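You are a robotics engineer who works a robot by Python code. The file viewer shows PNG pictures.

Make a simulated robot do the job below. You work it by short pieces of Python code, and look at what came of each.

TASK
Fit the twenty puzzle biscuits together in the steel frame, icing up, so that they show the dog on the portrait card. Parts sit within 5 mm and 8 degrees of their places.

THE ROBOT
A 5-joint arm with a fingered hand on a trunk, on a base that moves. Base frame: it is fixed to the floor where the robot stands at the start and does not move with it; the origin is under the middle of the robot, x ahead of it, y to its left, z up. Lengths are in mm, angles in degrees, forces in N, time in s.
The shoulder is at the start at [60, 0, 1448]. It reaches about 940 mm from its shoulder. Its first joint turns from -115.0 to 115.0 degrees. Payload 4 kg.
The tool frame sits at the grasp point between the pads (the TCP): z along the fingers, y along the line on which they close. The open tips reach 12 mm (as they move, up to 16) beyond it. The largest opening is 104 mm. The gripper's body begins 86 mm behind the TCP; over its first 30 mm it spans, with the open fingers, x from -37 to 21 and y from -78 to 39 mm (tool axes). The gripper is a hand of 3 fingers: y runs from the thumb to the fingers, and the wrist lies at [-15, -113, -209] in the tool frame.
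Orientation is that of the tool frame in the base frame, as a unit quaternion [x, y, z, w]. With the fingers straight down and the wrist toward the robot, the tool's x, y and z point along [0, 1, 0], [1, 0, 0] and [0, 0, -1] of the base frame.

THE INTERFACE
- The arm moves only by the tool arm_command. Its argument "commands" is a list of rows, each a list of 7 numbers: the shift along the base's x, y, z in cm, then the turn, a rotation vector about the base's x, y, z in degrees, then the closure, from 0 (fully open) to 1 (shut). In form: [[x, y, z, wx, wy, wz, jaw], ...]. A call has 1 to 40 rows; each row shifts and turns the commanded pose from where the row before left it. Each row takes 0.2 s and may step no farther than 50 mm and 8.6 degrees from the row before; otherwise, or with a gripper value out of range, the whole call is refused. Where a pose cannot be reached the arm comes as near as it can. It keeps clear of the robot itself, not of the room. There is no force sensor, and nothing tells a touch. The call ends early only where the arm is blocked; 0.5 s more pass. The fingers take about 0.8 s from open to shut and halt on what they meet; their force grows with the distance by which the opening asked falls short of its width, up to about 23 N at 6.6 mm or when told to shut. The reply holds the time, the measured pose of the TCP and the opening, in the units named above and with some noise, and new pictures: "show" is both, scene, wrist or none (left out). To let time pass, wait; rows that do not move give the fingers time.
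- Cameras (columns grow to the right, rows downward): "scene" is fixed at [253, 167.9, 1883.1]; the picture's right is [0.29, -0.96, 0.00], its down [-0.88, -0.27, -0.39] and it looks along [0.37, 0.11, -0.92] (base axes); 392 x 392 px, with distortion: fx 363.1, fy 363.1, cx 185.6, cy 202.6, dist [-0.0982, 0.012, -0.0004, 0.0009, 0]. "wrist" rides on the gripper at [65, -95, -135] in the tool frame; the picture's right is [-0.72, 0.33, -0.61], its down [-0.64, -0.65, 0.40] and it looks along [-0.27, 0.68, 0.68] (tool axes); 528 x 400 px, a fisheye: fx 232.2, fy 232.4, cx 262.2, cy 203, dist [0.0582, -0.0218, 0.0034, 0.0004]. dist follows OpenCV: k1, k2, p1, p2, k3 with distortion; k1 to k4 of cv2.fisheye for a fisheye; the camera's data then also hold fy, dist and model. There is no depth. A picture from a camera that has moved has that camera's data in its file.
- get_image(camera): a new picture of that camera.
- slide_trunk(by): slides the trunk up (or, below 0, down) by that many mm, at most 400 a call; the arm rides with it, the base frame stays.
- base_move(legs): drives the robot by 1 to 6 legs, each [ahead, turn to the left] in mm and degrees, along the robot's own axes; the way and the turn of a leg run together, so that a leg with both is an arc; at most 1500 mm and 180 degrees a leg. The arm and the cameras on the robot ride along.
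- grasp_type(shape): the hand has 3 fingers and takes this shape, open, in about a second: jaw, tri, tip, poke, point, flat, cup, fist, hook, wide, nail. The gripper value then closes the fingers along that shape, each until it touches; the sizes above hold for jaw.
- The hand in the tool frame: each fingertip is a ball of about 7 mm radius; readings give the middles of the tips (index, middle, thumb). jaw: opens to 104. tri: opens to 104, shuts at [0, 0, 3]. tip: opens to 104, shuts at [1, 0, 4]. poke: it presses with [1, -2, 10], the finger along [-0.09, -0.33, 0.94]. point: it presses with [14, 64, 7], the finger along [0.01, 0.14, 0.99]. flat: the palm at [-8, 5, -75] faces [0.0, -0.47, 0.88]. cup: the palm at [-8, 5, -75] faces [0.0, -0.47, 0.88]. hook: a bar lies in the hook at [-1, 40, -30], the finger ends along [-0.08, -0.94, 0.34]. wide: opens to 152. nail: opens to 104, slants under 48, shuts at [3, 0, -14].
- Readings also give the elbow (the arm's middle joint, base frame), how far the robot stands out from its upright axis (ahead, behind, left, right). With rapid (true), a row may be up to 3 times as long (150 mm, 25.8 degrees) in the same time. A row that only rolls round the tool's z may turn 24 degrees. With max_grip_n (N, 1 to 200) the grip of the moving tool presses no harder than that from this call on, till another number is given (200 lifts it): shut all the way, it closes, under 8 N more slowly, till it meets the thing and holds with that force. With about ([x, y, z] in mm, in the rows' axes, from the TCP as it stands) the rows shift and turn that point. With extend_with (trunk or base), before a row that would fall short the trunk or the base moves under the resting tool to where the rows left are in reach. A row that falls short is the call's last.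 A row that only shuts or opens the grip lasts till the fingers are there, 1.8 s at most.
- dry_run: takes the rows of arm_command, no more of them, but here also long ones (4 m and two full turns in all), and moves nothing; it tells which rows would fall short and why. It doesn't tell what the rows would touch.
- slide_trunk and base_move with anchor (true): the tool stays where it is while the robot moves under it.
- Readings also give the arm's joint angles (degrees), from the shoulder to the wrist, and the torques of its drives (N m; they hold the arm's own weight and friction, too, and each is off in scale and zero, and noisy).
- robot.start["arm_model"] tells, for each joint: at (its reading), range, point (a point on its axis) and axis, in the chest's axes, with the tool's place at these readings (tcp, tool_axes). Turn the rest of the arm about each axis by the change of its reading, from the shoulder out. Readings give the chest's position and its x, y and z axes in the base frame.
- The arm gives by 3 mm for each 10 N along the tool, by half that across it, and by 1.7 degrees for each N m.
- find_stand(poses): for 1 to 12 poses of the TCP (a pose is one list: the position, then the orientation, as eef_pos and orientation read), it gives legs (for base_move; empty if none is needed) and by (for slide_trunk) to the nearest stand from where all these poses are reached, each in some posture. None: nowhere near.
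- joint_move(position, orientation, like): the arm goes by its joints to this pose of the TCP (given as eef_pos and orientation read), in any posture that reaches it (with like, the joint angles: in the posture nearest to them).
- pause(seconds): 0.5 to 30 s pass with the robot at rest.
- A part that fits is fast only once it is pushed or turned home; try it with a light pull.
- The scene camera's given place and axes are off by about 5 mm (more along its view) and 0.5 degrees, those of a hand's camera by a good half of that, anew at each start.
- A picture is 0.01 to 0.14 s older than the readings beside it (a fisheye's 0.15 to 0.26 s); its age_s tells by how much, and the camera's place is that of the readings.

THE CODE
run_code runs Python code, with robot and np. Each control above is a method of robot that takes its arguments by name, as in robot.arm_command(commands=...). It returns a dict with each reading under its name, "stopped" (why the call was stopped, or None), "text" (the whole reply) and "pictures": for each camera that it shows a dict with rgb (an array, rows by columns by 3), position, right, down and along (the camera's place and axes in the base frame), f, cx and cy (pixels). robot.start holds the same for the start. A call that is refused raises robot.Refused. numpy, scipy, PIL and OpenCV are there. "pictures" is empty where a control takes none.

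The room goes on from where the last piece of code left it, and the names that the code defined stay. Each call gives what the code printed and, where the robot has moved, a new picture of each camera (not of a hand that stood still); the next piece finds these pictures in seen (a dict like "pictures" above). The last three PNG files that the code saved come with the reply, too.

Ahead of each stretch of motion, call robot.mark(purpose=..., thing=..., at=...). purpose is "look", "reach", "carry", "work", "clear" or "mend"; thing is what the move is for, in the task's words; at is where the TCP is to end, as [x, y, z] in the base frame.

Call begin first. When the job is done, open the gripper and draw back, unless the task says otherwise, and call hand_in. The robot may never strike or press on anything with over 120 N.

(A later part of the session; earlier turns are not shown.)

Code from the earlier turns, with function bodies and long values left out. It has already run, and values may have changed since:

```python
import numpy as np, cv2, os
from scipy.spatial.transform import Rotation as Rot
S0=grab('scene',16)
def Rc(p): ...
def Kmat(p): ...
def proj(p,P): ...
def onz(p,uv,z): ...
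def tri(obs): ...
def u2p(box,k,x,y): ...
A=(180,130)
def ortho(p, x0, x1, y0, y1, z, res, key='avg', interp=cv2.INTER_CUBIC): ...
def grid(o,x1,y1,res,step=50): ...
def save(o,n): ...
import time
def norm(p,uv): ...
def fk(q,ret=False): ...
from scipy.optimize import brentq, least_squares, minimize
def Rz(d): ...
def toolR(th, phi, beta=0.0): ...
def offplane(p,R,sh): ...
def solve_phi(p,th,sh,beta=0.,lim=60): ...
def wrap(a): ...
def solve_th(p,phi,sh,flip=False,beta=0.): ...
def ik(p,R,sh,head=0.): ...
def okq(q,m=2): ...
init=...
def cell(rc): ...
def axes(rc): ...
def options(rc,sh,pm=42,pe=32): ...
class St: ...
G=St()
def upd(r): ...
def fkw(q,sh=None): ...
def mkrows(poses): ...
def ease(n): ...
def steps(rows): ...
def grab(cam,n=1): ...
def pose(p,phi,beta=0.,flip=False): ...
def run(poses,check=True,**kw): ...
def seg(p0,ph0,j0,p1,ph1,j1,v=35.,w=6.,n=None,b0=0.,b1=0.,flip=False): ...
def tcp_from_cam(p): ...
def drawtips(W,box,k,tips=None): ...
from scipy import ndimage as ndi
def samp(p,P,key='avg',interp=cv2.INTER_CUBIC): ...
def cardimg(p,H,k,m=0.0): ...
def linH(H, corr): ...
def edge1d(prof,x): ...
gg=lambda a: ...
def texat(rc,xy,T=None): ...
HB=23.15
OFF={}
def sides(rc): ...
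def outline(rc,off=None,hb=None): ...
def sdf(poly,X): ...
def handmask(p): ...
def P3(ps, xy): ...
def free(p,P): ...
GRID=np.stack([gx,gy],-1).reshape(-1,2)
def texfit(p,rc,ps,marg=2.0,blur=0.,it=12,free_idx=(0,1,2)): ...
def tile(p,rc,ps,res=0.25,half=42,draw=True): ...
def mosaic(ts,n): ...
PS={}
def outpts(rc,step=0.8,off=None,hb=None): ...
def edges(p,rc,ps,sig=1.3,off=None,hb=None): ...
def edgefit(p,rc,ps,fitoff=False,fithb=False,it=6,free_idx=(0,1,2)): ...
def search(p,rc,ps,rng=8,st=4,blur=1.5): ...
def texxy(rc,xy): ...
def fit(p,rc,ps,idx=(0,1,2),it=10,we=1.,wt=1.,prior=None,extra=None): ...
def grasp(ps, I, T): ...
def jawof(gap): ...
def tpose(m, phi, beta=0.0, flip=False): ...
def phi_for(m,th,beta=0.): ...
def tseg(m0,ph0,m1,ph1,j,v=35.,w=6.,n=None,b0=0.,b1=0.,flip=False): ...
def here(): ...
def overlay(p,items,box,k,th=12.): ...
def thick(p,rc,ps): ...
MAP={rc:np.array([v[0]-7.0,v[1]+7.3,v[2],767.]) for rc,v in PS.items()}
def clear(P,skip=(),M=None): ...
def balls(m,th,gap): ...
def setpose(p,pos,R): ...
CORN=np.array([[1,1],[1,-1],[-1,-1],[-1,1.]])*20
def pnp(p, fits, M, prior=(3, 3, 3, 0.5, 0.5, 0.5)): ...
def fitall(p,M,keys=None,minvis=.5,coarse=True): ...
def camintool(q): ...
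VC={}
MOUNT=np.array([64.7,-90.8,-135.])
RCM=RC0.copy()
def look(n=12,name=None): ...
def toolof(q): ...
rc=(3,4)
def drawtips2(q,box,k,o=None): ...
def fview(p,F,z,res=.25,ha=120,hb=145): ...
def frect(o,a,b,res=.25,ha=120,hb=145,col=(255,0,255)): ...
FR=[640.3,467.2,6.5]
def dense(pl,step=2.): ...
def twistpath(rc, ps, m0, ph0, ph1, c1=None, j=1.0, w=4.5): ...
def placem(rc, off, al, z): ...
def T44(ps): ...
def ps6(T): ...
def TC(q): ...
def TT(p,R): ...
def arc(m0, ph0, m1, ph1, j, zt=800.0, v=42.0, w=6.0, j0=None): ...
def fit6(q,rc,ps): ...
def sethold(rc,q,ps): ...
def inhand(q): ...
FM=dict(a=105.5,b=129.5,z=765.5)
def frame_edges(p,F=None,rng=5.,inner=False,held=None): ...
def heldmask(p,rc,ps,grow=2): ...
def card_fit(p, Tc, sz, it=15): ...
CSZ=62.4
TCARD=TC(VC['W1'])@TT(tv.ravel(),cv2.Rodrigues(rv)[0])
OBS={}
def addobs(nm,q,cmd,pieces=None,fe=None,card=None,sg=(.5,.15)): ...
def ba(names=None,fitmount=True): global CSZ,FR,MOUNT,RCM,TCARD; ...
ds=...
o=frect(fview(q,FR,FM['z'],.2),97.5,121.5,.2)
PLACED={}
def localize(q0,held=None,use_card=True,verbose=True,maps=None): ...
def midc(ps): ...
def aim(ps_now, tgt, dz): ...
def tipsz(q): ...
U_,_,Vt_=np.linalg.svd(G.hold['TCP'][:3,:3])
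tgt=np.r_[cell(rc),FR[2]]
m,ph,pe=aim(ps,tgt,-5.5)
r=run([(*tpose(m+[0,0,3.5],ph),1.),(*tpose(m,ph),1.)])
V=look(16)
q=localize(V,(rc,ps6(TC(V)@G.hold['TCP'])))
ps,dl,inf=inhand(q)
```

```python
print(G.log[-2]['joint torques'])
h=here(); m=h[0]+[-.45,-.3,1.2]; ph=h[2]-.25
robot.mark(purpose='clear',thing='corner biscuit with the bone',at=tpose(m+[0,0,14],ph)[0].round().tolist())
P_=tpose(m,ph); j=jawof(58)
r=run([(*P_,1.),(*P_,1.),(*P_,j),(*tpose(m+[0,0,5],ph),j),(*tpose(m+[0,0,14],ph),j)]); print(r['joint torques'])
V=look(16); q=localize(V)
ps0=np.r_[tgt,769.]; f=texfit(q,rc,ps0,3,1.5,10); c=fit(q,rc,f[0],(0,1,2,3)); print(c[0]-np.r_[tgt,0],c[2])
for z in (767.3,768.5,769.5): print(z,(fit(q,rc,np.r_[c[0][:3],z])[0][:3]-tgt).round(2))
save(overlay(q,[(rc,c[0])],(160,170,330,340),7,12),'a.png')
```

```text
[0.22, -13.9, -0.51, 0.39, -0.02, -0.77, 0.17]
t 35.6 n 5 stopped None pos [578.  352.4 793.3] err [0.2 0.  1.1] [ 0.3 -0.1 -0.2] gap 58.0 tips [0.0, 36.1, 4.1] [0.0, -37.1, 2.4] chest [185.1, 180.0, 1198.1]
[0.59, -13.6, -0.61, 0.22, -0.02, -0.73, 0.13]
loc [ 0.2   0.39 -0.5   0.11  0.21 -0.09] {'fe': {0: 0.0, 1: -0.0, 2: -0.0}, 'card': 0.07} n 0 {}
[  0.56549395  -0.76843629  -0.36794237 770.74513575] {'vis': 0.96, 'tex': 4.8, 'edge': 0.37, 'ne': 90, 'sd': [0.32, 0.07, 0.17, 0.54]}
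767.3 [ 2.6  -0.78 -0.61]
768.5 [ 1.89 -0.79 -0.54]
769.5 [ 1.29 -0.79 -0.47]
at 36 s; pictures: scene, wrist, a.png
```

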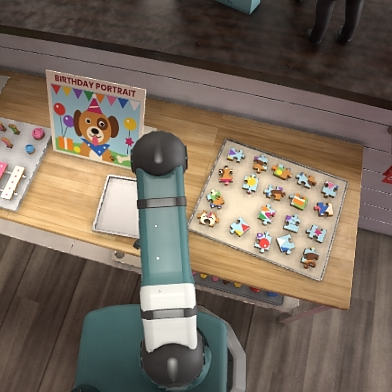

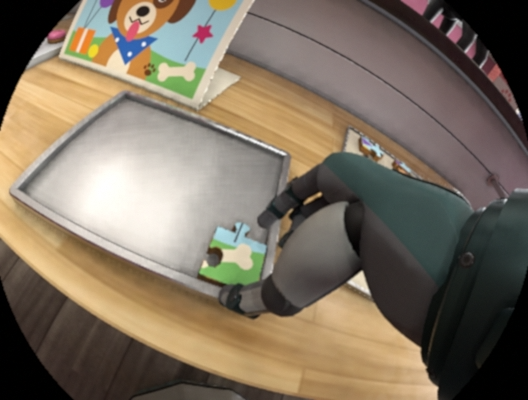

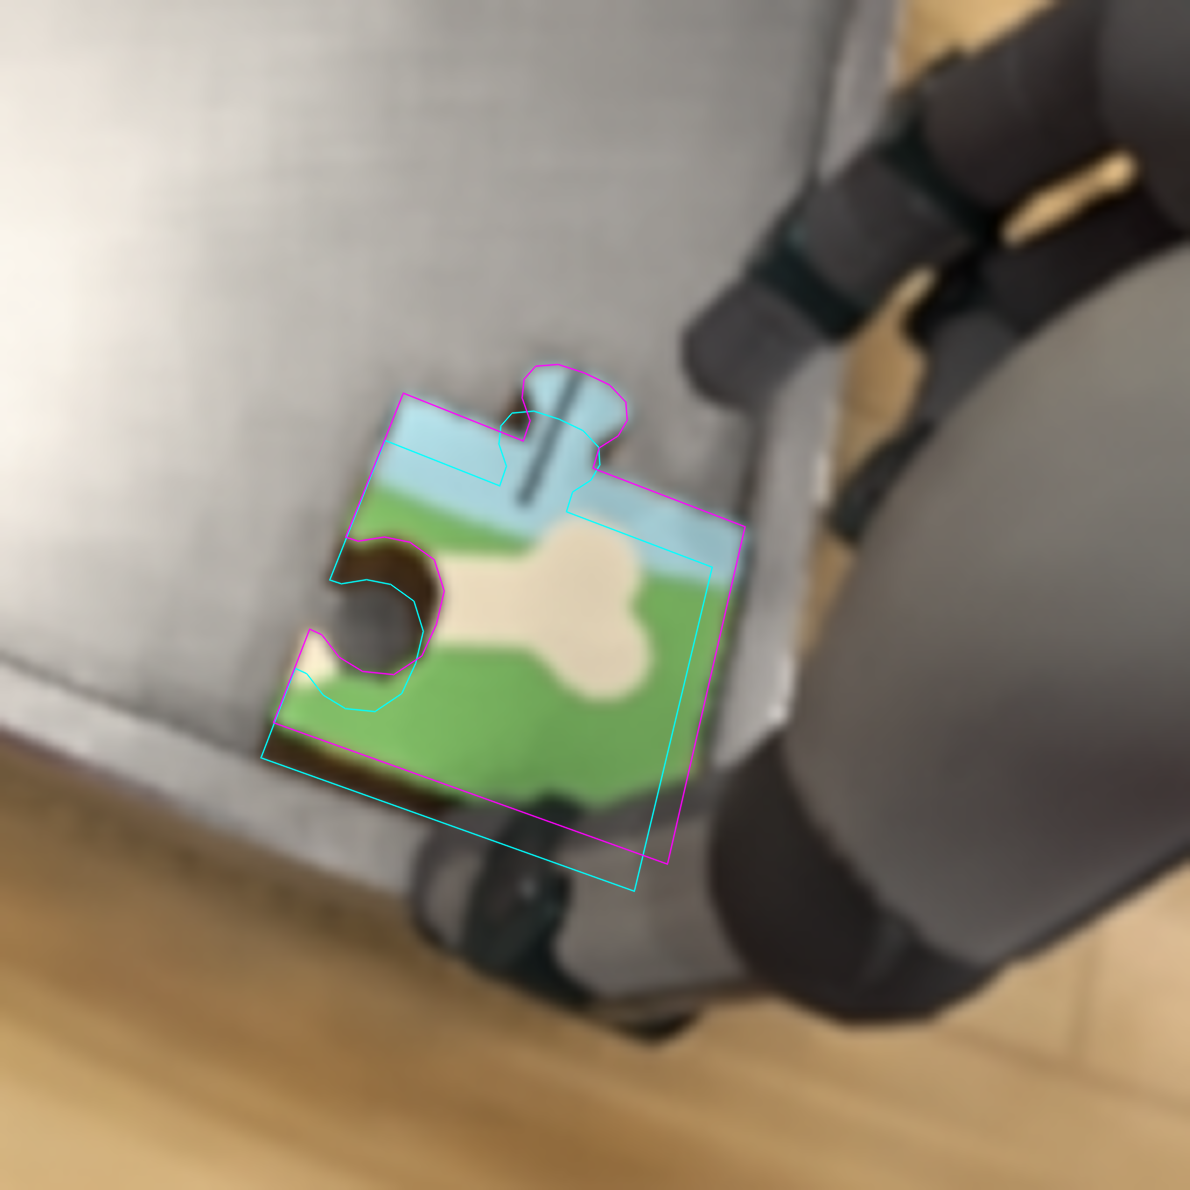

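```python
ZP=770.
PLACED[(3,4)]=np.r_[fit(q,rc,np.r_[c[0][:3],ZP])[0]]; MAP[(3,4)]=PLACED[(3,4)]; LASTV={(3,4):q}
seenw=sorted({k for o in OBS.values() for k in o['po']}-{(3,4)}); print(seenw)
uvS={k:proj(S0,P3(PS[k],CORN)) for k in PS}
def fS(x):
    qq=setpose(S0,S0['position']+x[:3],Rot.from_rotvec(np.radians(x[3:])).as_matrix()@Rc(S0))
    return np.r_[x[:3]/6,x[3:]/.5,np.concatenate([(onz(qq,uvS[k],767.3)[:,:2].mean(0)-MAP[k][:2])/.5 for k in seenw])]
s_=least_squares(fS,np.zeros(6),loss='soft_l1'); print(s_.x.round(2),(s_.fun[6:]*.5).round(1))
SC=setpose(S0,S0['position']+s_.x[:3],Rot.from_rotvec(np.radians(s_.x[3:])).as_matrix()@Rc(S0))
for k in PS:
    if k not in seenw and k!=(3,4): MAP[k]=np.r_[onz(SC,uvS[k],767.3)[:,:2].mean(0),PS[k][2],767.27]
TRAY=onz(SC,[u2p(A,7,66,690),u2p(A,7,330,76),u2p(A,7,1162,366),u2p(A,7,982,1036)],760)[:,:2]; print(TRAY.round(1))
o=ortho(SC,570.,1010.,-230.,290.,767.3,0.4).copy()
def topx(P): return np.round(np.stack([(290-P[:,1])/.4,(1010-P[:,0])/.4],1)*16).astype(np.int32)
for k,v in MAP.items(): cv2.polylines(o,[topx(P3(v,outline(k)))],True,(255,0,255),1,cv2.LINE_AA,4)
cv2.polylines(o,[topx(TRAY)],True,(255,0,0),1,cv2.LINE_AA,4); save(o,'a.png')
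# pinch candidates
def sdfgrid(rc):
    a=np.arange(-56,56.01,.5); X,Y=np.meshgrid(a,a,indexing='ij'); pl=outline(rc)
    return np.vstack([sdf(pl,np.stack([X[i:i+25],Y[i:i+25]],-1)) for i in range(0,len(a),25)])
def look_(S,P): return ndi.map_coordinates(S,np.moveaxis((P+56)*2,-1,0),order=1,mode='nearest')
def cands(rc):
    S=sdfgrid(rc); out=[]; t=np.arange(52,10,-.25); com=np.stack(np.nonzero(S<0),1).mean(0)/2-56
    for al in range(0,360,2):
        dev=abs(wrap(al*4))/4
        if dev>27: continue
        u=Rz(al)[:2,0]; v=Rz(al)[:2,1]; ds=np.arange(-22,22.01,.5); R_=[]
        for sg in (1,-1):
            P=v*ds[:,None,None]+sg*u*t[None,:,None]; k=np.argmax(look_(S,P)<7,1); C_=P[np.arange(len(ds)),k]
            g=np.stack([look_(S,C_+[.3,0])-look_(S,C_-[.3,0]),look_(S,C_+[0,.3])-look_(S,C_-[0,.3])],1); g/=np.linalg.norm(g,axis=1,keepdims=True)+1e-9
            cp=C_-7*g; flat=(np.abs(g).max(1)>.997)&(np.abs(np.abs(cp).max(1)-HB)<.5)&(sg*(g@u)>.85)
            R_.append((C_,flat,g))
        ok=R_[0][1]&R_[1][1]; mg=ndi.distance_transform_edt(ok)*.5
        for i in np.nonzero((mg>=1.5)&(np.arange(len(ds))%2==0))[0]:
            out.append(dict(al=al,dev=dev,d=ds[i]-com@v,mg=mg[i],I=R_[0][0][i],T=R_[1][0][i]))
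    return out
CAND={k:cands(k) for k in init}
for k in sorted(CAND):
    s2=[]
    for ax_ in (0,90):
        cs_=[c for c in CAND[k] if abs(wrap(c['al']-ax_))<45]; c14=[c for c in cs_ if c['dev']<=14]
        s2.append((len(cs_),min([wrap(c['al']-ax_) for c in cs_],default=None),max([wrap(c['al']-ax_) for c in cs_],default=None),round(float(min([abs(c['d']) for c in c14],default=-1)),1),max([float(c['mg']) for c in c14],default=0)))
    print(k,[s_[2] for s_ in sides(k)],s2)
```

```text
[(0, 0), (0, 1), (0, 4), (1, 0), (1, 1), (1, 2), (1, 4), (2, 0), (2, 2), (3, 1), (3, 3)]
[-8.88 -3.47  3.67  0.53 -0.15 -0.11] [ 0.9  0.6 -0.6 -0.6 -0.3  0.5  0.1 -0.2  0.2  0.3 -0.  -0.2  0.1  0.   0.4 -1.2 -0.2  0.1 -0.1 -0.  -0.2  0.3]
[[ 618.6  275.7]
 [ 981.9  240.6]
 [ 939.4 -202.4]
 [ 578.2 -165.4]]
(0, 0) ['flat', 'flat', 'sock', 'tab'] [(542, -26, 26, 0.2, 22.5), (232, -26, 26, 3.3, 14.0)]
(0, 1) ['flat', 'sock', 'tab', 'sock'] [(223, -26, 26, 6.5, 11.5), (358, -26, 26, 2.6, 21.5)]
(0, 2) ['flat', 'tab', 'sock', 'tab'] [(535, -26, 26, 0.5, 20.0), (50, -26, 10, 14.6, 4.0)]
(0, 3) ['flat', 'sock', 'tab', 'sock'] [(223, -26, 26, 6.9, 11.5), (354, -26, 26, 0.9, 20.0)]
(0, 4) ['flat', 'tab', 'sock', 'flat'] [(535, -26, 26, 0.3, 20.0), (223, -26, 26, 8.2, 11.5)]
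(1, 0) ['tab', 'flat', 'tab', 'sock'] [(79, -10, 10, 13.1, 13.0), (542, -26, 26, 0.1, 22.5)]
(1, 1) ['sock', 'tab', 'sock', 'tab'] [(346, -26, 26, 0.0, 15.0), (54, -10, 26, 15.2, 6.5)]
(1, 2) ['tab', 'sock', 'tab', 'sock'] [(61, -8, 8, 13.4, 10.5), (346, -26, 26, 0.1, 15.0)]
(1, 3) ['sock', 'tab', 'sock', 'tab'] [(349, -26, 26, 0.2, 17.5), (55, -8, 26, 15.2, 9.0)]
(1, 4) ['tab', 'sock', 'tab', 'flat'] [(61, -8, 8, 14.8, 10.5), (538, -26, 26, 0.4, 17.5)]
(2, 0) ['sock', 'flat', 'sock', 'tab'] [(353, -26, 26, 2.2, 17.5), (232, -26, 26, 5.0, 14.0)]
(2, 1) ['tab', 'sock', 'tab', 'sock'] [(54, -26, 8, 15.9, 6.5), (354, -26, 26, 2.7, 20.0)]
(2, 2) ['sock', 'tab', 'sock', 'tab'] [(350, -26, 26, 0.2, 15.0), (55, -26, 8, 15.2, 9.0)]
(2, 3) ['tab', 'sock', 'tab', 'sock'] [(55, -8, 26, 15.2, 9.0), (349, -26, 26, 0.3, 17.5)]
(2, 4) ['sock', 'tab', 'sock', 'flat'] [(346, -26, 26, 0.3, 15.0), (223, -26, 26, 6.8, 11.5)]
(3, 0) ['tab', 'flat', 'flat', 'sock'] [(220, -26, 26, 7.0, 9.0), (538, -26, 26, 0.4, 17.5)]
(3, 1) ['sock', 'tab', 'flat', 'tab'] [(535, -26, 26, 0.4, 20.0), (54, -6, 6, 14.6, 8.0)]
(3, 2) ['tab', 'sock', 'flat', 'sock'] [(232, -26, 26, 4.9, 14.0), (349, -26, 26, 2.4, 17.5)]
(3, 3) ['sock', 'tab', 'flat', 'tab'] [(535, -26, 26, 0.3, 20.0), (67, -10, 8, 13.9, 11.5)]
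(3, 4) ['tab', 'sock', 'flat', 'flat'] [(223, -26, 26, 5.3, 11.5), (542, -26, 26, 0.2, 22.5)]
at 36 s; pictures: a.png
```

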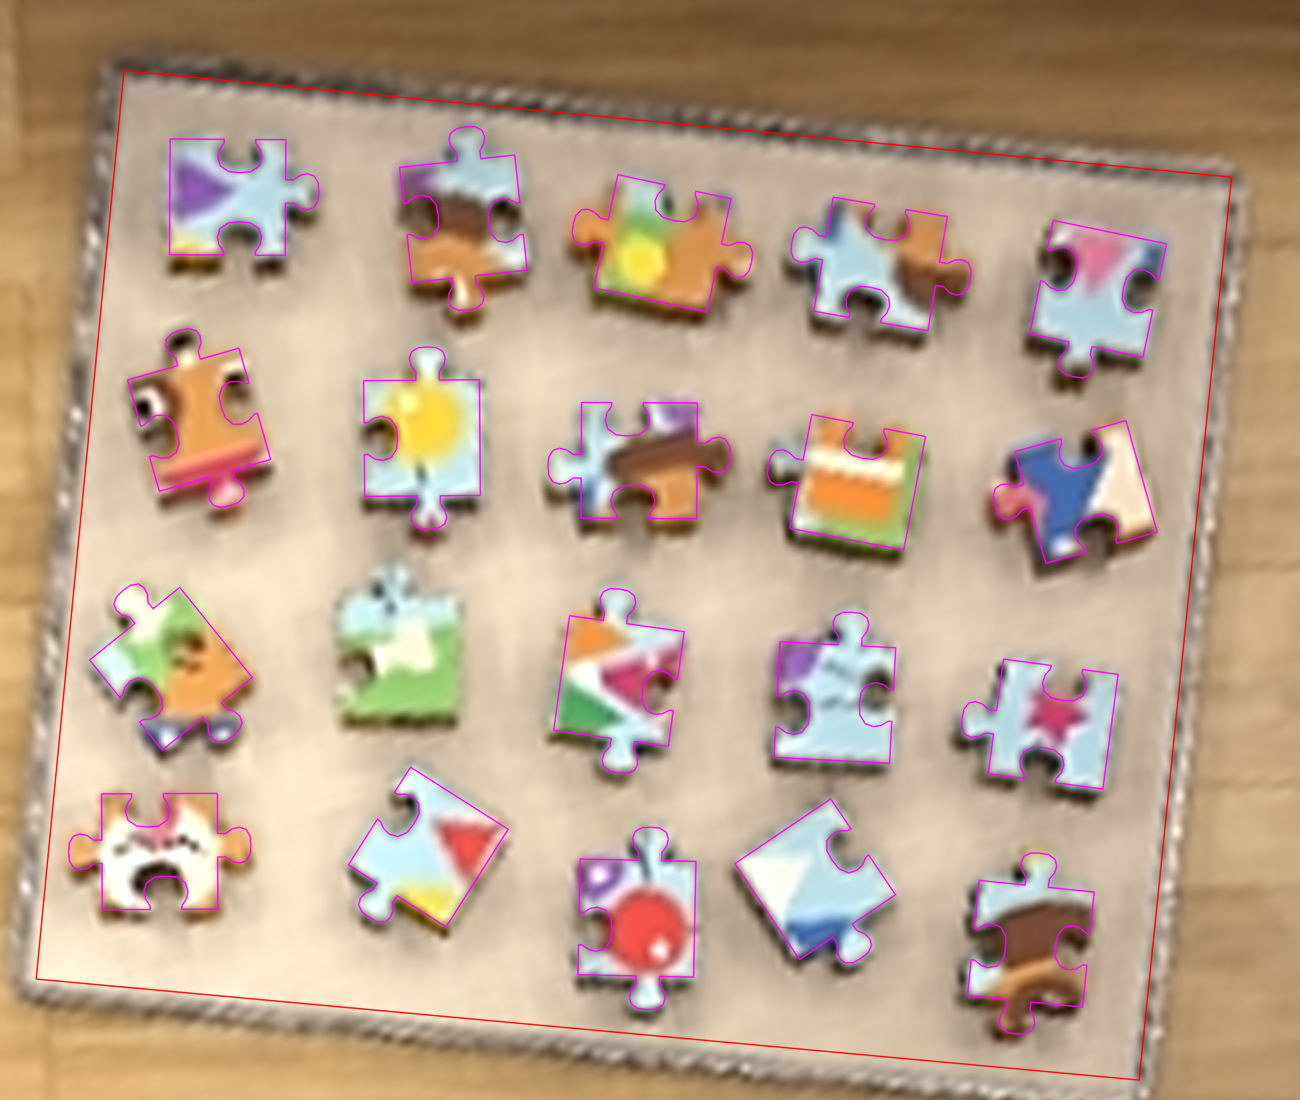

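```python
ZT=767.27; GD=1.9
SG={k:sdfgrid(k) for k in init}
def obst(skip,M=None):
    M=MAP if M is None else M; im=np.zeros((1000,1100),np.uint8); f=lambda P:np.round(np.stack([(P[:,1]+230)*2,(P[:,0]-540)*2],1)*16).astype(np.int32)
    cv2.fillPoly(im,[f(TRAY)],1,8,4)
    for k,v in M.items():
        if k!=skip and v[1]<290: cv2.fillPoly(im,[f(P3(v,outline(k)))],0,8,4)
    D=cv2.distanceTransform(im,cv2.DIST_L2,5)/2
    return lambda P: ndi.map_coordinates(D,[(P[...,0]-540)*2,(P[...,1]+230)*2],order=1,mode='nearest')
def thtab(xy,z=765.):
    phs=np.arange(-44,44.1,4); ths=[];okk=[]
    for ph in phs:
        p_,R_=tpose([xy[0],xy[1],z],ph); ths.append(np.degrees(np.arctan2(R_[1,1],R_[0,1]))); okk.append(okq(ik(p_,R_,G.sh,G.head),1) and okq(ik(p_+[0,0,25],R_,G.sh,G.head),1))
    return phs,np.array(ths),np.array(okk)
OPEN=11.; PMAX=42.
def rot2(a,v): 
    c,s_=np.cos(np.radians(a)),np.sin(np.radians(a)); return np.stack([c*v[...,0]-s_*v[...,1],s_*v[...,0]+c*v[...,1]],-1)
def plan(rc,M=None,maxn=3,shift=True,first_only_final=False):
    M=MAP if M is None else M; ps=M[rc]; Dob=obst(rc,M); c0=ps[:2]
    CS=[c for c in CAND[rc] if c['dev']<=20 and c['mg']>=2 and (round(float((c['I']@Rz(c['al'])[:2,1])))%2==0 or c['dev']<=2)]
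    al=np.array([c['al'] for c in CS],float); I=np.array([c['I'] for c in CS]); T=np.array([c['T'] for c in CS]); dev=np.array([c['dev'] for c in CS]); mg=np.array([c['mg'] for c in CS]); dd=np.array([c['d'] for c in CS])
    u=rot2(al,np.array([1.,0])); v=rot2(al,np.array([0,1.])); ys=ps[2]+np.arange(-120,121)*2.; i0=120; pl=dense(outline(rc))
    pp,tp,okp=thtab(cell(rc),775.); thP=wrap(FR[2]+al); phP=np.interp(-thP,-tp,pp,left=99,right=99); phP[np.interp(phP,pp,okp*1.)<1]=99
    def ownpen(ph):  # leaning finger against the piece's own tab
        e=((7+GD*np.sin(np.radians(abs(ph))))/np.cos(np.radians(ph))-7)[...,None]*-np.sign(ph)[...,None]*v[:,None]
        return np.maximum(0,6.8-np.minimum(look_(SG[rc],I[:,None]+e),look_(SG[rc],T[:,None]+e)))
    def tables(c):
        phs,ths,okk=thtab(c); th=wrap(ys[None]+al[:,None]); ph=np.interp(-th,-ths,phs,left=99,right=99); ok=(abs(ph)<=PMAX)&(np.interp(ph,phs,okk*1.)>=1); ph=np.where(ok,ph,0)
        e=(-np.tan(np.radians(ph))*6)[...,None]*v[:,None]
        def cl(op):
            o=[]
            for B_,sg,rr in((I,1,0),(T,-1,1)):
                b=(B_+sg*u*op/2)[:,None]+0*e
                o+=[Dob(c+rot2(ys[None],b))-rr,Dob(c+rot2(ys[None],b+e))-rr]
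            return np.min(o,0)
        ca=cl(OPEN); cc=cl(-3); cp=Dob(c+rot2(ys[:,None],pl[None])).min(1)
        pen=(ph/43)**4*6+ownpen(ph)*5
        return dict(ph=ph,ths=ths,phs=phs,start=np.where(ok&(ca>9.3),pen+np.maximum(0,12.5-ca)*5,1e5),end=np.where(ok&(ca>7.5),pen+np.maximum(0,10-ca)*3,1e5),bad=np.cumsum(~(ok&(cc>8.5)&(cp>2.5)[None]),1),ca=ca)
    cg=100+(dev/14)**2*8+np.maximum(0,4.5-mg)*4
    cf=(dd/15)**2*14+(dev/14)**2*8+np.maximum(0,dd-4)*.6+(phP/30)**2*8+np.where(abs(phP)>36,1e5,0)+ownpen(np.clip(phP,-45,45)[:,None])[:,0]*8+np.maximum(0,4-mg)*3
    t0=tables(c0); gx_=np.stack(np.meshgrid(*[np.arange(-24,25,3.)]*2),-1).reshape(-1,2); sc=np.minimum(Dob(c0+gx_),54)-.22*np.linalg.norm(gx_,axis=1)
    best=None
    for c1 in ([c0,c0+gx_[sc.argmax()]] if shift and np.linalg.norm(gx_[sc.argmax()])>0 else [c0]):
        t=t0 if c1 is c0 else tables(c1); ex=np.linalg.norm(c1-c0)*.3
        thE=np.interp(np.clip(phP,-44,44),t['phs'],t['ths']); V=np.full(len(ys),1e6); V[i0]=ex; back=[]
        for n in range(1,maxn+1):
            st=(t0 if n==1 else t)['start']; Vn=np.full(len(ys),1e6); bp={}
            for g in np.nonzero(((st+V[None]).min(1)<1e4))[0]:
                a=np.nonzero(st[g]+V<1e4)[0]; base=V[a]+st[g,a]+cg[g]; bad=t['bad'][g]
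                if cf[g]<1e4:
                    dy=wrap(thE[g]-al[g]-ys[a]); b=np.clip(a+np.round(dy/2).astype(int),1,len(ys)-1)
                    tot=base+cf[g]+abs(dy)*.12+(dy/45)**2*8+np.where((bad[np.maximum(a,b)]-bad[np.minimum(a,b)-1]>0)|(abs(dy)>95),1e5,0); k=tot.argmin()
                    if tot[k]<1e4 and (best is None or tot[k]<best[0]):
                        seq=[(g,a[k],dy[k])]; y=a[k]
                        for bp_ in back[::-1]: g_,a_=bp_[y]; seq.insert(0,(g_,a_,(y-a_)*2.)); y=a_
                        best=(tot[k],c1,[dict(CS[g_],y0=ys[a_],tw=float(tw),ph0=round(float((t0 if j==0 else t)['ph'][g_,a_])),ca=round(float((t0 if j==0 else t)['ca'][g_,a_]),1)) for j,(g_,a_,tw) in enumerate(seq)],float(phP[g]))
                if n<maxn:
                    b=np.nonzero(t['end'][g]<1e4)[0]
                    if not len(b): continue
                    hi=np.maximum(a[:,None],b[None]); lo=np.minimum(a[:,None],b[None]); tot=base[:,None]+t['end'][g,b][None]+(hi-lo)*.12+np.where((bad[hi]-bad[np.maximum(lo-1,0)]>0)|(hi-lo>50),1e5,0)
                    k=tot.argmin(0); tv=tot[k,np.arange(len(b))]
                    for j in np.nonzero(tv<np.minimum(Vn[b],1e4))[0]: Vn[b[j]]=tv[j]; bp[b[j]]=(g,a[k[j]])
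            V=Vn; back.append(bp)
            if best is not None and best[0]<100*(n+1): break
    return best
def show(rc,b):
    if b is None: print(rc,None); return
    print(rc,'cost',round(b[0]),'shift',(b[1]-MAP[rc][:2]).round(),'phP',round(b[3]),[(g['al'],'dev',int(g['dev']),'d',round(float(g['d'])),'mg',float(g['mg']),'ph',g['ph0'],'tw',round(g['tw']),'cl',g['ca']) for g in b[2]])
t0_=time.time()
for k in sorted(init):
    if k not in PLACED: show(k,plan(k))
print(time.time()-t0_)
```

```text
(0, 0) cost 217 shift [0. 0.] phP -32 [(70, 'dev', 20, 'd', 12, 'mg', 2.5, 'ph', 36, 'tw', 80, 'cl', 34.2)]
(0, 1) cost 267 shift [0. 0.] phP 30 [(276, 'dev', 6, 'd', 11, 'mg', 6.0, 'ph', -5, 'tw', -48, 'cl', 12.8), (352, 'dev', 8, 'd', 12, 'mg', 4.5, 'ph', -28, 'tw', -70, 'cl', 13.1)]
(0, 2) cost 248 shift [0. 0.] phP 17 [(272, 'dev', 2, 'd', -23, 'mg', 4.0, 'ph', -9, 'tw', -56, 'cl', 19.7), (0, 'dev', 0, 'd', -8, 'mg', 5.0, 'ph', -40, 'tw', -68, 'cl', 27.5)]
(0, 3) cost 125 shift [0. 0.] phP 7 [(8, 'dev', 8, 'd', -13, 'mg', 4.5, 'ph', -19, 'tw', -35, 'cl', 13.7)]
(0, 4) cost 342 shift [-6. -6.] phP 27 [(250, 'dev', 20, 'd', 7, 'mg', 3.0, 'ph', -40, 'tw', -90, 'cl', 17.5), (340, 'dev', 20, 'd', -1, 'mg', 9.5, 'ph', -41, 'tw', -79, 'cl', 19.3)]
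(1, 0) cost 365 shift [6. 9.] phP 24 [(180, 'dev', 0, 'd', -20, 'mg', 3.5, 'ph', -16, 'tw', 24, 'cl', 11.8), (92, 'dev', 2, 'd', -18, 'mg', 8.5, 'ph', 39, 'tw', 88, 'cl', 13.0), (4, 'dev', 4, 'd', -18, 'mg', 4.5, 'ph', 39, 'tw', 12, 'cl', 14.6)]
(1, 1) cost 228 shift [0. 0.] phP 11 [(88, 'dev', 2, 'd', 20, 'mg', 4.5, 'ph', -9, 'tw', 28, 'cl', 12.8), (14, 'dev', 14, 'd', 0, 'mg', 4.5, 'ph', 27, 'tw', 18, 'cl', 17.1)]
(1, 2) cost 357 shift [  0. -12.] phP 17 [(178, 'dev', 2, 'd', 17, 'mg', 4.5, 'ph', -10, 'tw', 30, 'cl', 15.0), (90, 'dev', 0, 'd', -17, 'mg', 9.0, 'ph', 41, 'tw', 88, 'cl', 12.9), (2, 'dev', 2, 'd', -17, 'mg', 4.5, 'ph', 41, 'tw', 20, 'cl', 13.3)]
(1, 3) cost 248 shift [0. 0.] phP 15 [(272, 'dev', 2, 'd', 22, 'mg', 4.5, 'ph', -30, 'tw', -80, 'cl', 14.6), (0, 'dev', 0, 'd', -10, 'mg', 4.5, 'ph', -40, 'tw', -65, 'cl', 15.6)]
(1, 4) cost 129 shift [0. 0.] phP 10 [(0, 'dev', 0, 'd', -19, 'mg', 4.5, 'ph', -6, 'tw', -23, 'cl', 15.7)]
(2, 0) cost 268 shift [15.  9.] phP 32 [(272, 'dev', 2, 'd', 22, 'mg', 14.0, 'ph', -20, 'tw', -68, 'cl', 14.1), (0, 'dev', 0, 'd', -7, 'mg', 4.5, 'ph', -41, 'tw', -82, 'cl', 16.4)]
(2, 1) cost 153 shift [0. 0.] phP -33 [(72, 'dev', 18, 'd', 5, 'mg', 4.5, 'ph', 1, 'tw', 40, 'cl', 15.4)]
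(2, 2) cost 361 shift [ -6. -12.] phP 16 [(178, 'dev', 2, 'd', 17, 'mg', 5.5, 'ph', 3, 'tw', 46, 'cl', 15.8), (92, 'dev', 2, 'd', 19, 'mg', 3.5, 'ph', 38, 'tw', 88, 'cl', 10.5), (6, 'dev', 6, 'd', 10, 'mg', 5.0, 'ph', 35, 'tw', 19, 'cl', 16.0)]
(2, 3) cost 241 shift [0. 0.] phP 16 [(84, 'dev', 6, 'd', -12, 'mg', 6.0, 'ph', -5, 'tw', 36, 'cl', 14.4), (0, 'dev', 0, 'd', -18, 'mg', 4.0, 'ph', 38, 'tw', 20, 'cl', 22.1)]
(2, 4) cost 124 shift [0. 0.] phP 14 [(356, 'dev', 4, 'd', 8, 'mg', 4.0, 'ph', -18, 'tw', -44, 'cl', 18.7)]
(3, 0) cost 285 shift [0. 0.] phP 31 [(280, 'dev', 10, 'd', 4, 'mg', 6.0, 'ph', -18, 'tw', -66, 'cl', 16.3), (4, 'dev', 4, 'd', 15, 'mg', 4.0, 'ph', -37, 'tw', -78, 'cl', 12.8)]
(3, 1) cost 121 shift [0. 0.] phP 25 [(4, 'dev', 4, 'd', 6, 'mg', 5.0, 'ph', -5, 'tw', -38, 'cl', 12.6)]
(3, 2) cost 312 shift [-9.  9.] phP 36 [(266, 'dev', 4, 'd', 9, 'mg', 7.0, 'ph', -40, 'tw', -86, 'cl', 18.6), (350, 'dev', 10, 'd', -16, 'mg', 2.5, 'ph', -36, 'tw', -81, 'cl', 13.9)]
(3, 3) cost 259 shift [  6. -12.] phP 22 [(270, 'dev', 0, 'd', -20, 'mg', 3.5, 'ph', -30, 'tw', -82, 'cl', 29.4), (356, 'dev', 4, 'd', -6, 'mg', 5.0, 'ph', -37, 'tw', -71, 'cl', 27.5)]
9.329106092453003
at 36 s; pictures: none, as the robot has not moved
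```

```python
import inspect
def plan(rc,M=None,maxn=3,shift=True,nofinaltwist=False):
    M=MAP if M is None else M; ps=M[rc]; Dob=obst(rc,M); c0=ps[:2]
    CS=[c for c in CAND[rc] if c['dev']<=20 and c['mg']>=2 and (round(float((c['I']@Rz(c['al'])[:2,1])))%2==0 or c['dev']<=2)]
    al=np.array([c['al'] for c in CS],float); I=np.array([c['I'] for c in CS]); T=np.array([c['T'] for c in CS]); dev=np.array([c['dev'] for c in CS]); mg=np.array([c['mg'] for c in CS]); dd=np.array([c['d'] for c in CS])
    u=rot2(al,np.array([1.,0])); v=rot2(al,np.array([0,1.])); ys=ps[2]+np.arange(-120,121)*2.; i0=120; pl=dense(outline(rc))
    lat=v@pl.T-(I*v).sum(1)[:,None]; levL=lat.max(1); levR=-lat.min(1)
    def tip_(g,tw):  # the side that is pressed on the tray must be long enough
        L=np.where(tw>0,levL[g],levR[g]); return np.minimum(abs(tw)/20,1)*(np.maximum(0,22-L)*2.5+np.where((L<13)&(abs(tw)>6),1e6,0))
    pp,tp,okp=thtab(cell(rc),775.); thP=wrap(FR[2]+al); phP=np.interp(-thP,-tp,pp,left=99,right=99); phP[np.interp(phP,pp,okp*1.)<1]=99
    def ownpen(ph):
        e=((7+GD*np.sin(np.radians(abs(ph))))/np.cos(np.radians(ph))-7)[...,None]*-np.sign(ph)[...,None]*v[:,None]
        return np.maximum(0,6.8-np.minimum(look_(SG[rc],I[:,None]+e),look_(SG[rc],T[:,None]+e)))
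    def tables(c):
        phs,ths,okk=thtab(c); th=wrap(ys[None]+al[:,None]); ph=np.interp(-th,-ths,phs,left=99,right=99); ok=(abs(ph)<=PMAX)&(np.interp(ph,phs,okk*1.)>=1); ph=np.where(ok,ph,0)
        e=(-np.tan(np.radians(ph))*6)[...,None]*v[:,None]
        def cl(op):
            o=[]
            for B_,sg,rr in((I,1,0),(T,-1,1)):
                b=(B_+sg*u*op/2)[:,None]+0*e
                o+=[Dob(c+rot2(ys[None],b))-rr,Dob(c+rot2(ys[None],b+e))-rr]
            return np.min(o,0)
        ca=cl(OPEN); cc=cl(-3); cp=Dob(c+rot2(ys[:,None],pl[None])).min(1)
        pen=(ph/43)**4*6+ownpen(ph)*5
        return dict(ph=ph,ths=ths,phs=phs,start=np.where(ok&(ca>9.3),pen+np.maximum(0,12.5-ca)*5,1e5),end=np.where(ok&(ca>7.5),pen+np.maximum(0,10-ca)*3,1e5),bad=np.cumsum(~(ok&(cc>8.5)&(cp>2.5)[None]),1),ca=ca)
    cg=100+(dev/14)**2*8+np.maximum(0,4.5-mg)*4
    cf=(dd/15)**2*14+(dev/14)**2*8+np.maximum(0,dd-4)*.6+(phP/30)**2*8+np.where(abs(phP)>36,1e5,0)+ownpen(np.clip(phP,-45,45)[:,None])[:,0]*8+np.maximum(0,4-mg)*3
    t0=tables(c0); gx_=np.stack(np.meshgrid(*[np.arange(-24,25,3.)]*2),-1).reshape(-1,2); sc=np.minimum(Dob(c0+gx_),54)-.22*np.linalg.norm(gx_,axis=1)
    best=None
    for c1 in ([c0,c0+gx_[sc.argmax()]] if shift and np.linalg.norm(gx_[sc.argmax()])>0 else [c0]):
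        t=t0 if c1 is c0 else tables(c1); ex=np.linalg.norm(c1-c0)*.3
        thE=np.interp(np.clip(phP,-44,44),t['phs'],t['ths']); V=np.full(len(ys),1e6); V[i0]=ex; back=[]
        for n in range(1,maxn+1):
            st=(t0 if n==1 else t)['start']; Vn=np.full(len(ys),1e6); bp={}
            for g in np.nonzero(((st+V[None]).min(1)<1e4))[0]:
                a=np.nonzero(st[g]+V<1e4)[0]; base=V[a]+st[g,a]+cg[g]; bad=t['bad'][g]
                if cf[g]<1e4:
                    dy=wrap(thE[g]-al[g]-ys[a]); b=np.clip(a+np.round(dy/2).astype(int),1,len(ys)-1)
                    tot=base+cf[g]+tip_(g,dy)+abs(dy)*.12+(dy/45)**2*8+np.where((bad[np.maximum(a,b)]-bad[np.minimum(a,b)-1]>0)|(abs(dy)>(6 if nofinaltwist else 95)),1e5,0); k=tot.argmin()
                    if tot[k]<1e4 and (best is None or tot[k]<best[0]):
                        seq=[(g,a[k],dy[k])]; y=a[k]
                        for bp_ in back[::-1]: g_,a_=bp_[y]; seq.insert(0,(g_,a_,(y-a_)*2.)); y=a_
                        best=(tot[k],c1,[dict(CS[g_],y0=ys[a_],tw=float(tw),ph0=round(float((t0 if j==0 else t)['ph'][g_,a_])),ca=round(float((t0 if j==0 else t)['ca'][g_,a_]),1)) for j,(g_,a_,tw) in enumerate(seq)],float(phP[g]))
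                if n<maxn:
                    b=np.nonzero(t['end'][g]<1e4)[0]
                    if not len(b): continue
                    hi=np.maximum(a[:,None],b[None]); lo=np.minimum(a[:,None],b[None]); tot=base[:,None]+t['end'][g,b][None]+tip_(g,(b[None]-a[:,None])*2.)+(hi-lo)*.12+np.where((bad[hi]-bad[np.maximum(lo-1,0)]>0)|(hi-lo>50),1e5,0)
                    k=tot.argmin(0); tv=tot[k,np.arange(len(b))]
                    for j in np.nonzero(tv<np.minimum(Vn[b],1e4))[0]: Vn[b[j]]=tv[j]; bp[b[j]]=(g,a[k[j]])
            V=Vn; back.append(bp)
            if best is not None and best[0]<100*(n+1): break
    return best
NAME={(0,0):'red flag corner',(0,1):'purple flag',(0,2):'hat',(0,3):'pink flag',(0,4):'white flag corner',(1,0):'red balloon',(1,1):'left ear',(1,2):'forehead',(1,3):'right ear',(1,4):'yellow balloon',(2,0):'strings',(2,1):'left cheek',(2,2):'muzzle',(2,3):'right cheek',(2,4):'star',(3,0):'present corner',(3,1):'ball',(3,2):'scarf',(3,3):'paw',(3,4):'bone corner'}
def nm_(rc): return 'puzzle biscuit: '+NAME[rc]
def gpose(rc,g,z):
    m,th,gap=grasp(MAP[rc],g['I'],g['T']); m=np.r_[m,z]; return m,phi_for(m,th),gap
ZH=782.
def approach(rc,b):
    g=b[2][0]; m,ph,gap=gpose(rc,g,ZH); h=here(); j=jawof(gap+OPEN)
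    if abs(j-G.jaw)*104.3<3.2: j=G.jaw
    robot.mark(purpose='reach',thing=nm_(rc),at=tpose([m[0],m[1],ZT-GD],ph)[0].round().tolist())
    return arc(h[0],h[2],m,ph,j,zt=805)
def measure(q,rc,ps0=None):
    ps0=MAP[rc] if ps0 is None else ps0; f=texfit(q,rc,ps0,3,1.5,10); c=fit(q,rc,f[0]); e=edgefit(q,rc,c[0],True); a=fit(q,rc,c[0],we=0); b_=fit(q,rc,c[0],wt=0)
    print(rc,'moved',(c[0]-ps0)[:3].round(2),c[2],'tex-edge',(a[0]-b_[0])[:3].round(2),'off',{k:(OFF[k],float(v[0]),float(v[1])) for k,v in e[1].items()})
    return c[0]
def pic(q,items,name='a.png',box=(150,160,340,340),k=6,th=0): save(drawtips2(q,box,k,overlay(q,items,box,k,th)),name)
rc=(2,4); PL=plan(rc); show(rc,PL)
path=approach(rc,PL); k=3
r=run(path[:k]); V=look(16); q=localize(V,maps={k_:v for k_,v in MAP.items() if k_!=(3,4)})
for z in (768,769,770,771,772):
    a=fit(q,(3,4),np.r_[PLACED[(3,4)][:3],z])[0]; b_=fit(LASTV[(3,4)],(3,4),np.r_[PLACED[(3,4)][:3],z])[0]; print(z,(a[:3]-tgt).round(2),(b_[:3]-tgt).round(2))
save(overlay(q,[((3,4),PLACED[(3,4)])],(0,100,300,400),4,12),'a.png'); QX=q
```

```text
(2, 4) cost 124 shift [0. 0.] phP 14 [(356, 'dev', 4, 'd', 8, 'mg', 4.0, 'ph', -18, 'tw', -44, 'cl', 18.7)]
t 36.8 n 3 stopped None pos [597.9 290.4 807.5] err [0.5 2.7 1. ] [ 0.1 -0.1  0.1] gap 58.0 tips [0.0, 36.1, 4.1] [0.0, -37.1, 2.4] chest [184.9, 180.9, 1198.3]
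loc [-0.19  3.76 -0.2   0.31  0.14 -0.07] {'fe': {0: 0.2, 1: -0.4, 2: 0.1, 3: -0.5}, 'card': 0.1} n 0 {}
768 [ 0.58  1.05 -0.18] [ 2.19 -0.78 -0.56]
769 [ 0.16  0.86 -0.13] [ 1.58 -0.79 -0.5 ]
770 [-0.25  0.68 -0.14] [ 1.   -0.78 -0.42]
771 [-0.65  0.5  -0.17] [ 0.41 -0.77 -0.35]
772 [-1.04  0.33 -0.24] [-0.16 -0.74 -0.24]
at 37 s; pictures: scene, wrist, a.png
```

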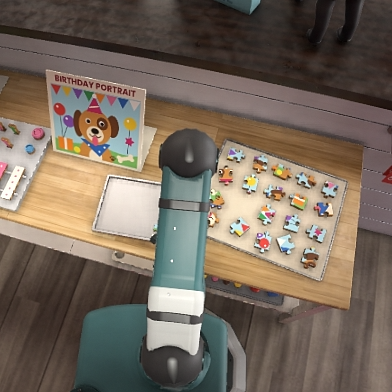

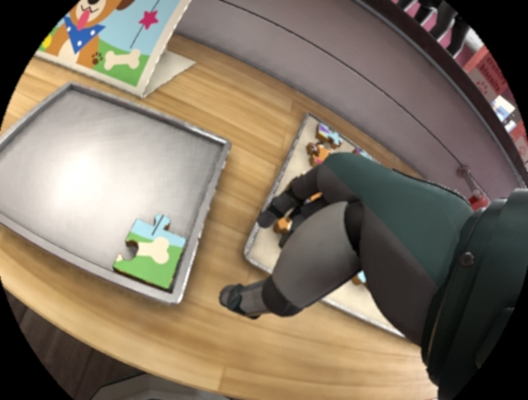

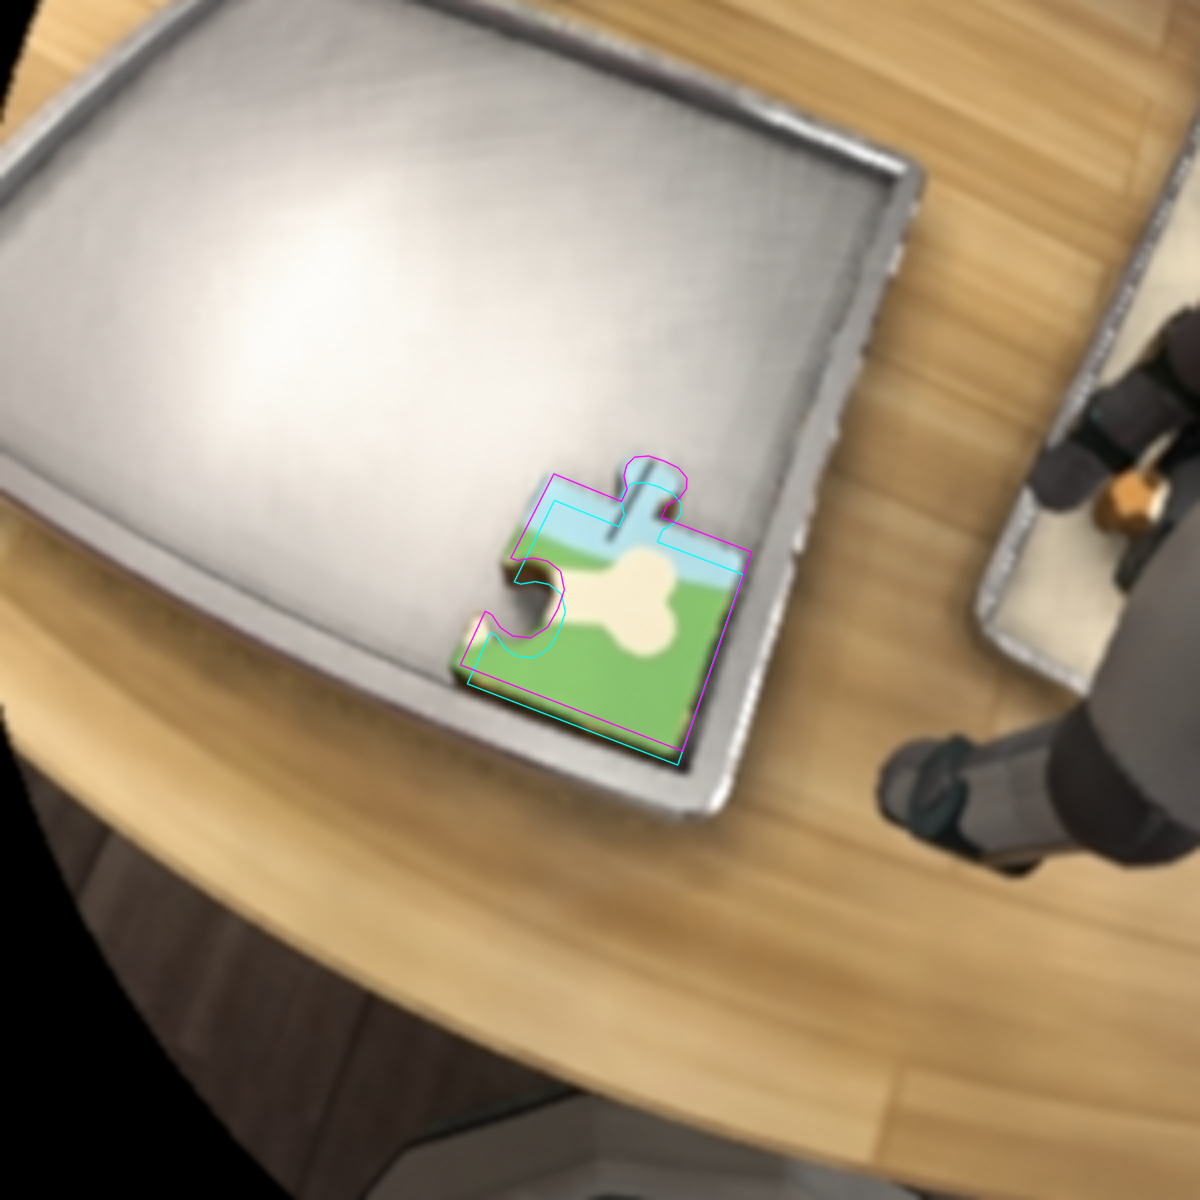

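```python
for nm in ('W2','W3','W4','W5'):
    ps_=np.array([746.5,131.4,0,767.3]); print(nm,[fit(VC[nm],(3,4),ps_,(0,1,2,3),we=a,wt=b_)[0][3].round(1) for a,b_ in((1,1),(1,0),(0,1))])
for qq in (LASTV[(3,4)],QX): print([(fit(qq,(3,4),PLACED[(3,4)],(0,1,2,3),we=a,wt=b_)[0]-np.r_[tgt,0]).round(1) for a,b_ in((1,1),(1,0),(0,1))])
def soft(path):
    # end gently: split the last row
    (p0,R0,_),(p1,R1,j)=path[-2],path[-1]; t=.75
    return path[:-1]+[(p0+(p1-p0)*t,Rot.from_rotvec(Rot.from_matrix(R1@R0.T).as_rotvec()*t).as_matrix()@R0,j),path[-1]]
r=run(soft(path[k:])); V=look(16); q=localize(V); MAP[rc]=measure(q,rc); pic(q,[(rc,MAP[rc])])
save(frect(fview(QX,FR,FM['z'],.12),98,122,.12)[1200:,1600:],'b.png')
```

```text
W2 [np.float64(767.4), np.float64(767.6), np.float64(769.3)]
W3 [np.float64(766.5), np.float64(767.1), np.float64(766.7)]
W4 [np.float64(767.3), np.float64(767.7), np.float64(767.3)]
W5 [np.float64(767.2), np.float64(768.3), np.float64(767.2)]
[array([  0.6,  -0.8,  -0.4, 770.7]), array([ -0.2,  -0.9,  -0.6, 771.7]), array([  0.1,  -0.5,  -0.6, 771.7])]
[array([ -0.9,   0.4,  -0.2, 771.5]), array([ -1.2,   0.3,   0.1, 771.7]), array([ -0.7,   0.5,  -0.9, 771.7])]
t 39.8 n 13 stopped None pos [ 722.9 -119.8  787.1] err [0.8 0.8 1.9] [-0.  -0.1 -0.3] gap 58.0 tips [0.0, 36.1, 4.1] [0.0, -37.1, 2.4] chest [186.6, 179.0, 1198.0]
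loc [ 1.23 -3.02  2.45  0.03 -0.04 -0.23] {} n 11 {(2, 4): [-0.4, 0.1, -1.2]}
(2, 4) moved [-0.37  0.07 -1.3 ] {'vis': 0.9, 'tex': 5.9, 'edge': 0.46, 'ne': 113, 'sd': [0.07, 0.06, 0.22]} tex-edge [ 0.27 -0.06  0.51] off {('v', 1, 4): (-2.4, -2.43, 12.4), ('h', 2, 3): (-2.4, -4.84, 21.5), ('v', 2, 4): (2.4, 2.34, 12.8)}
at 40 s; pictures: scene, wrist, a.png, b.png
```

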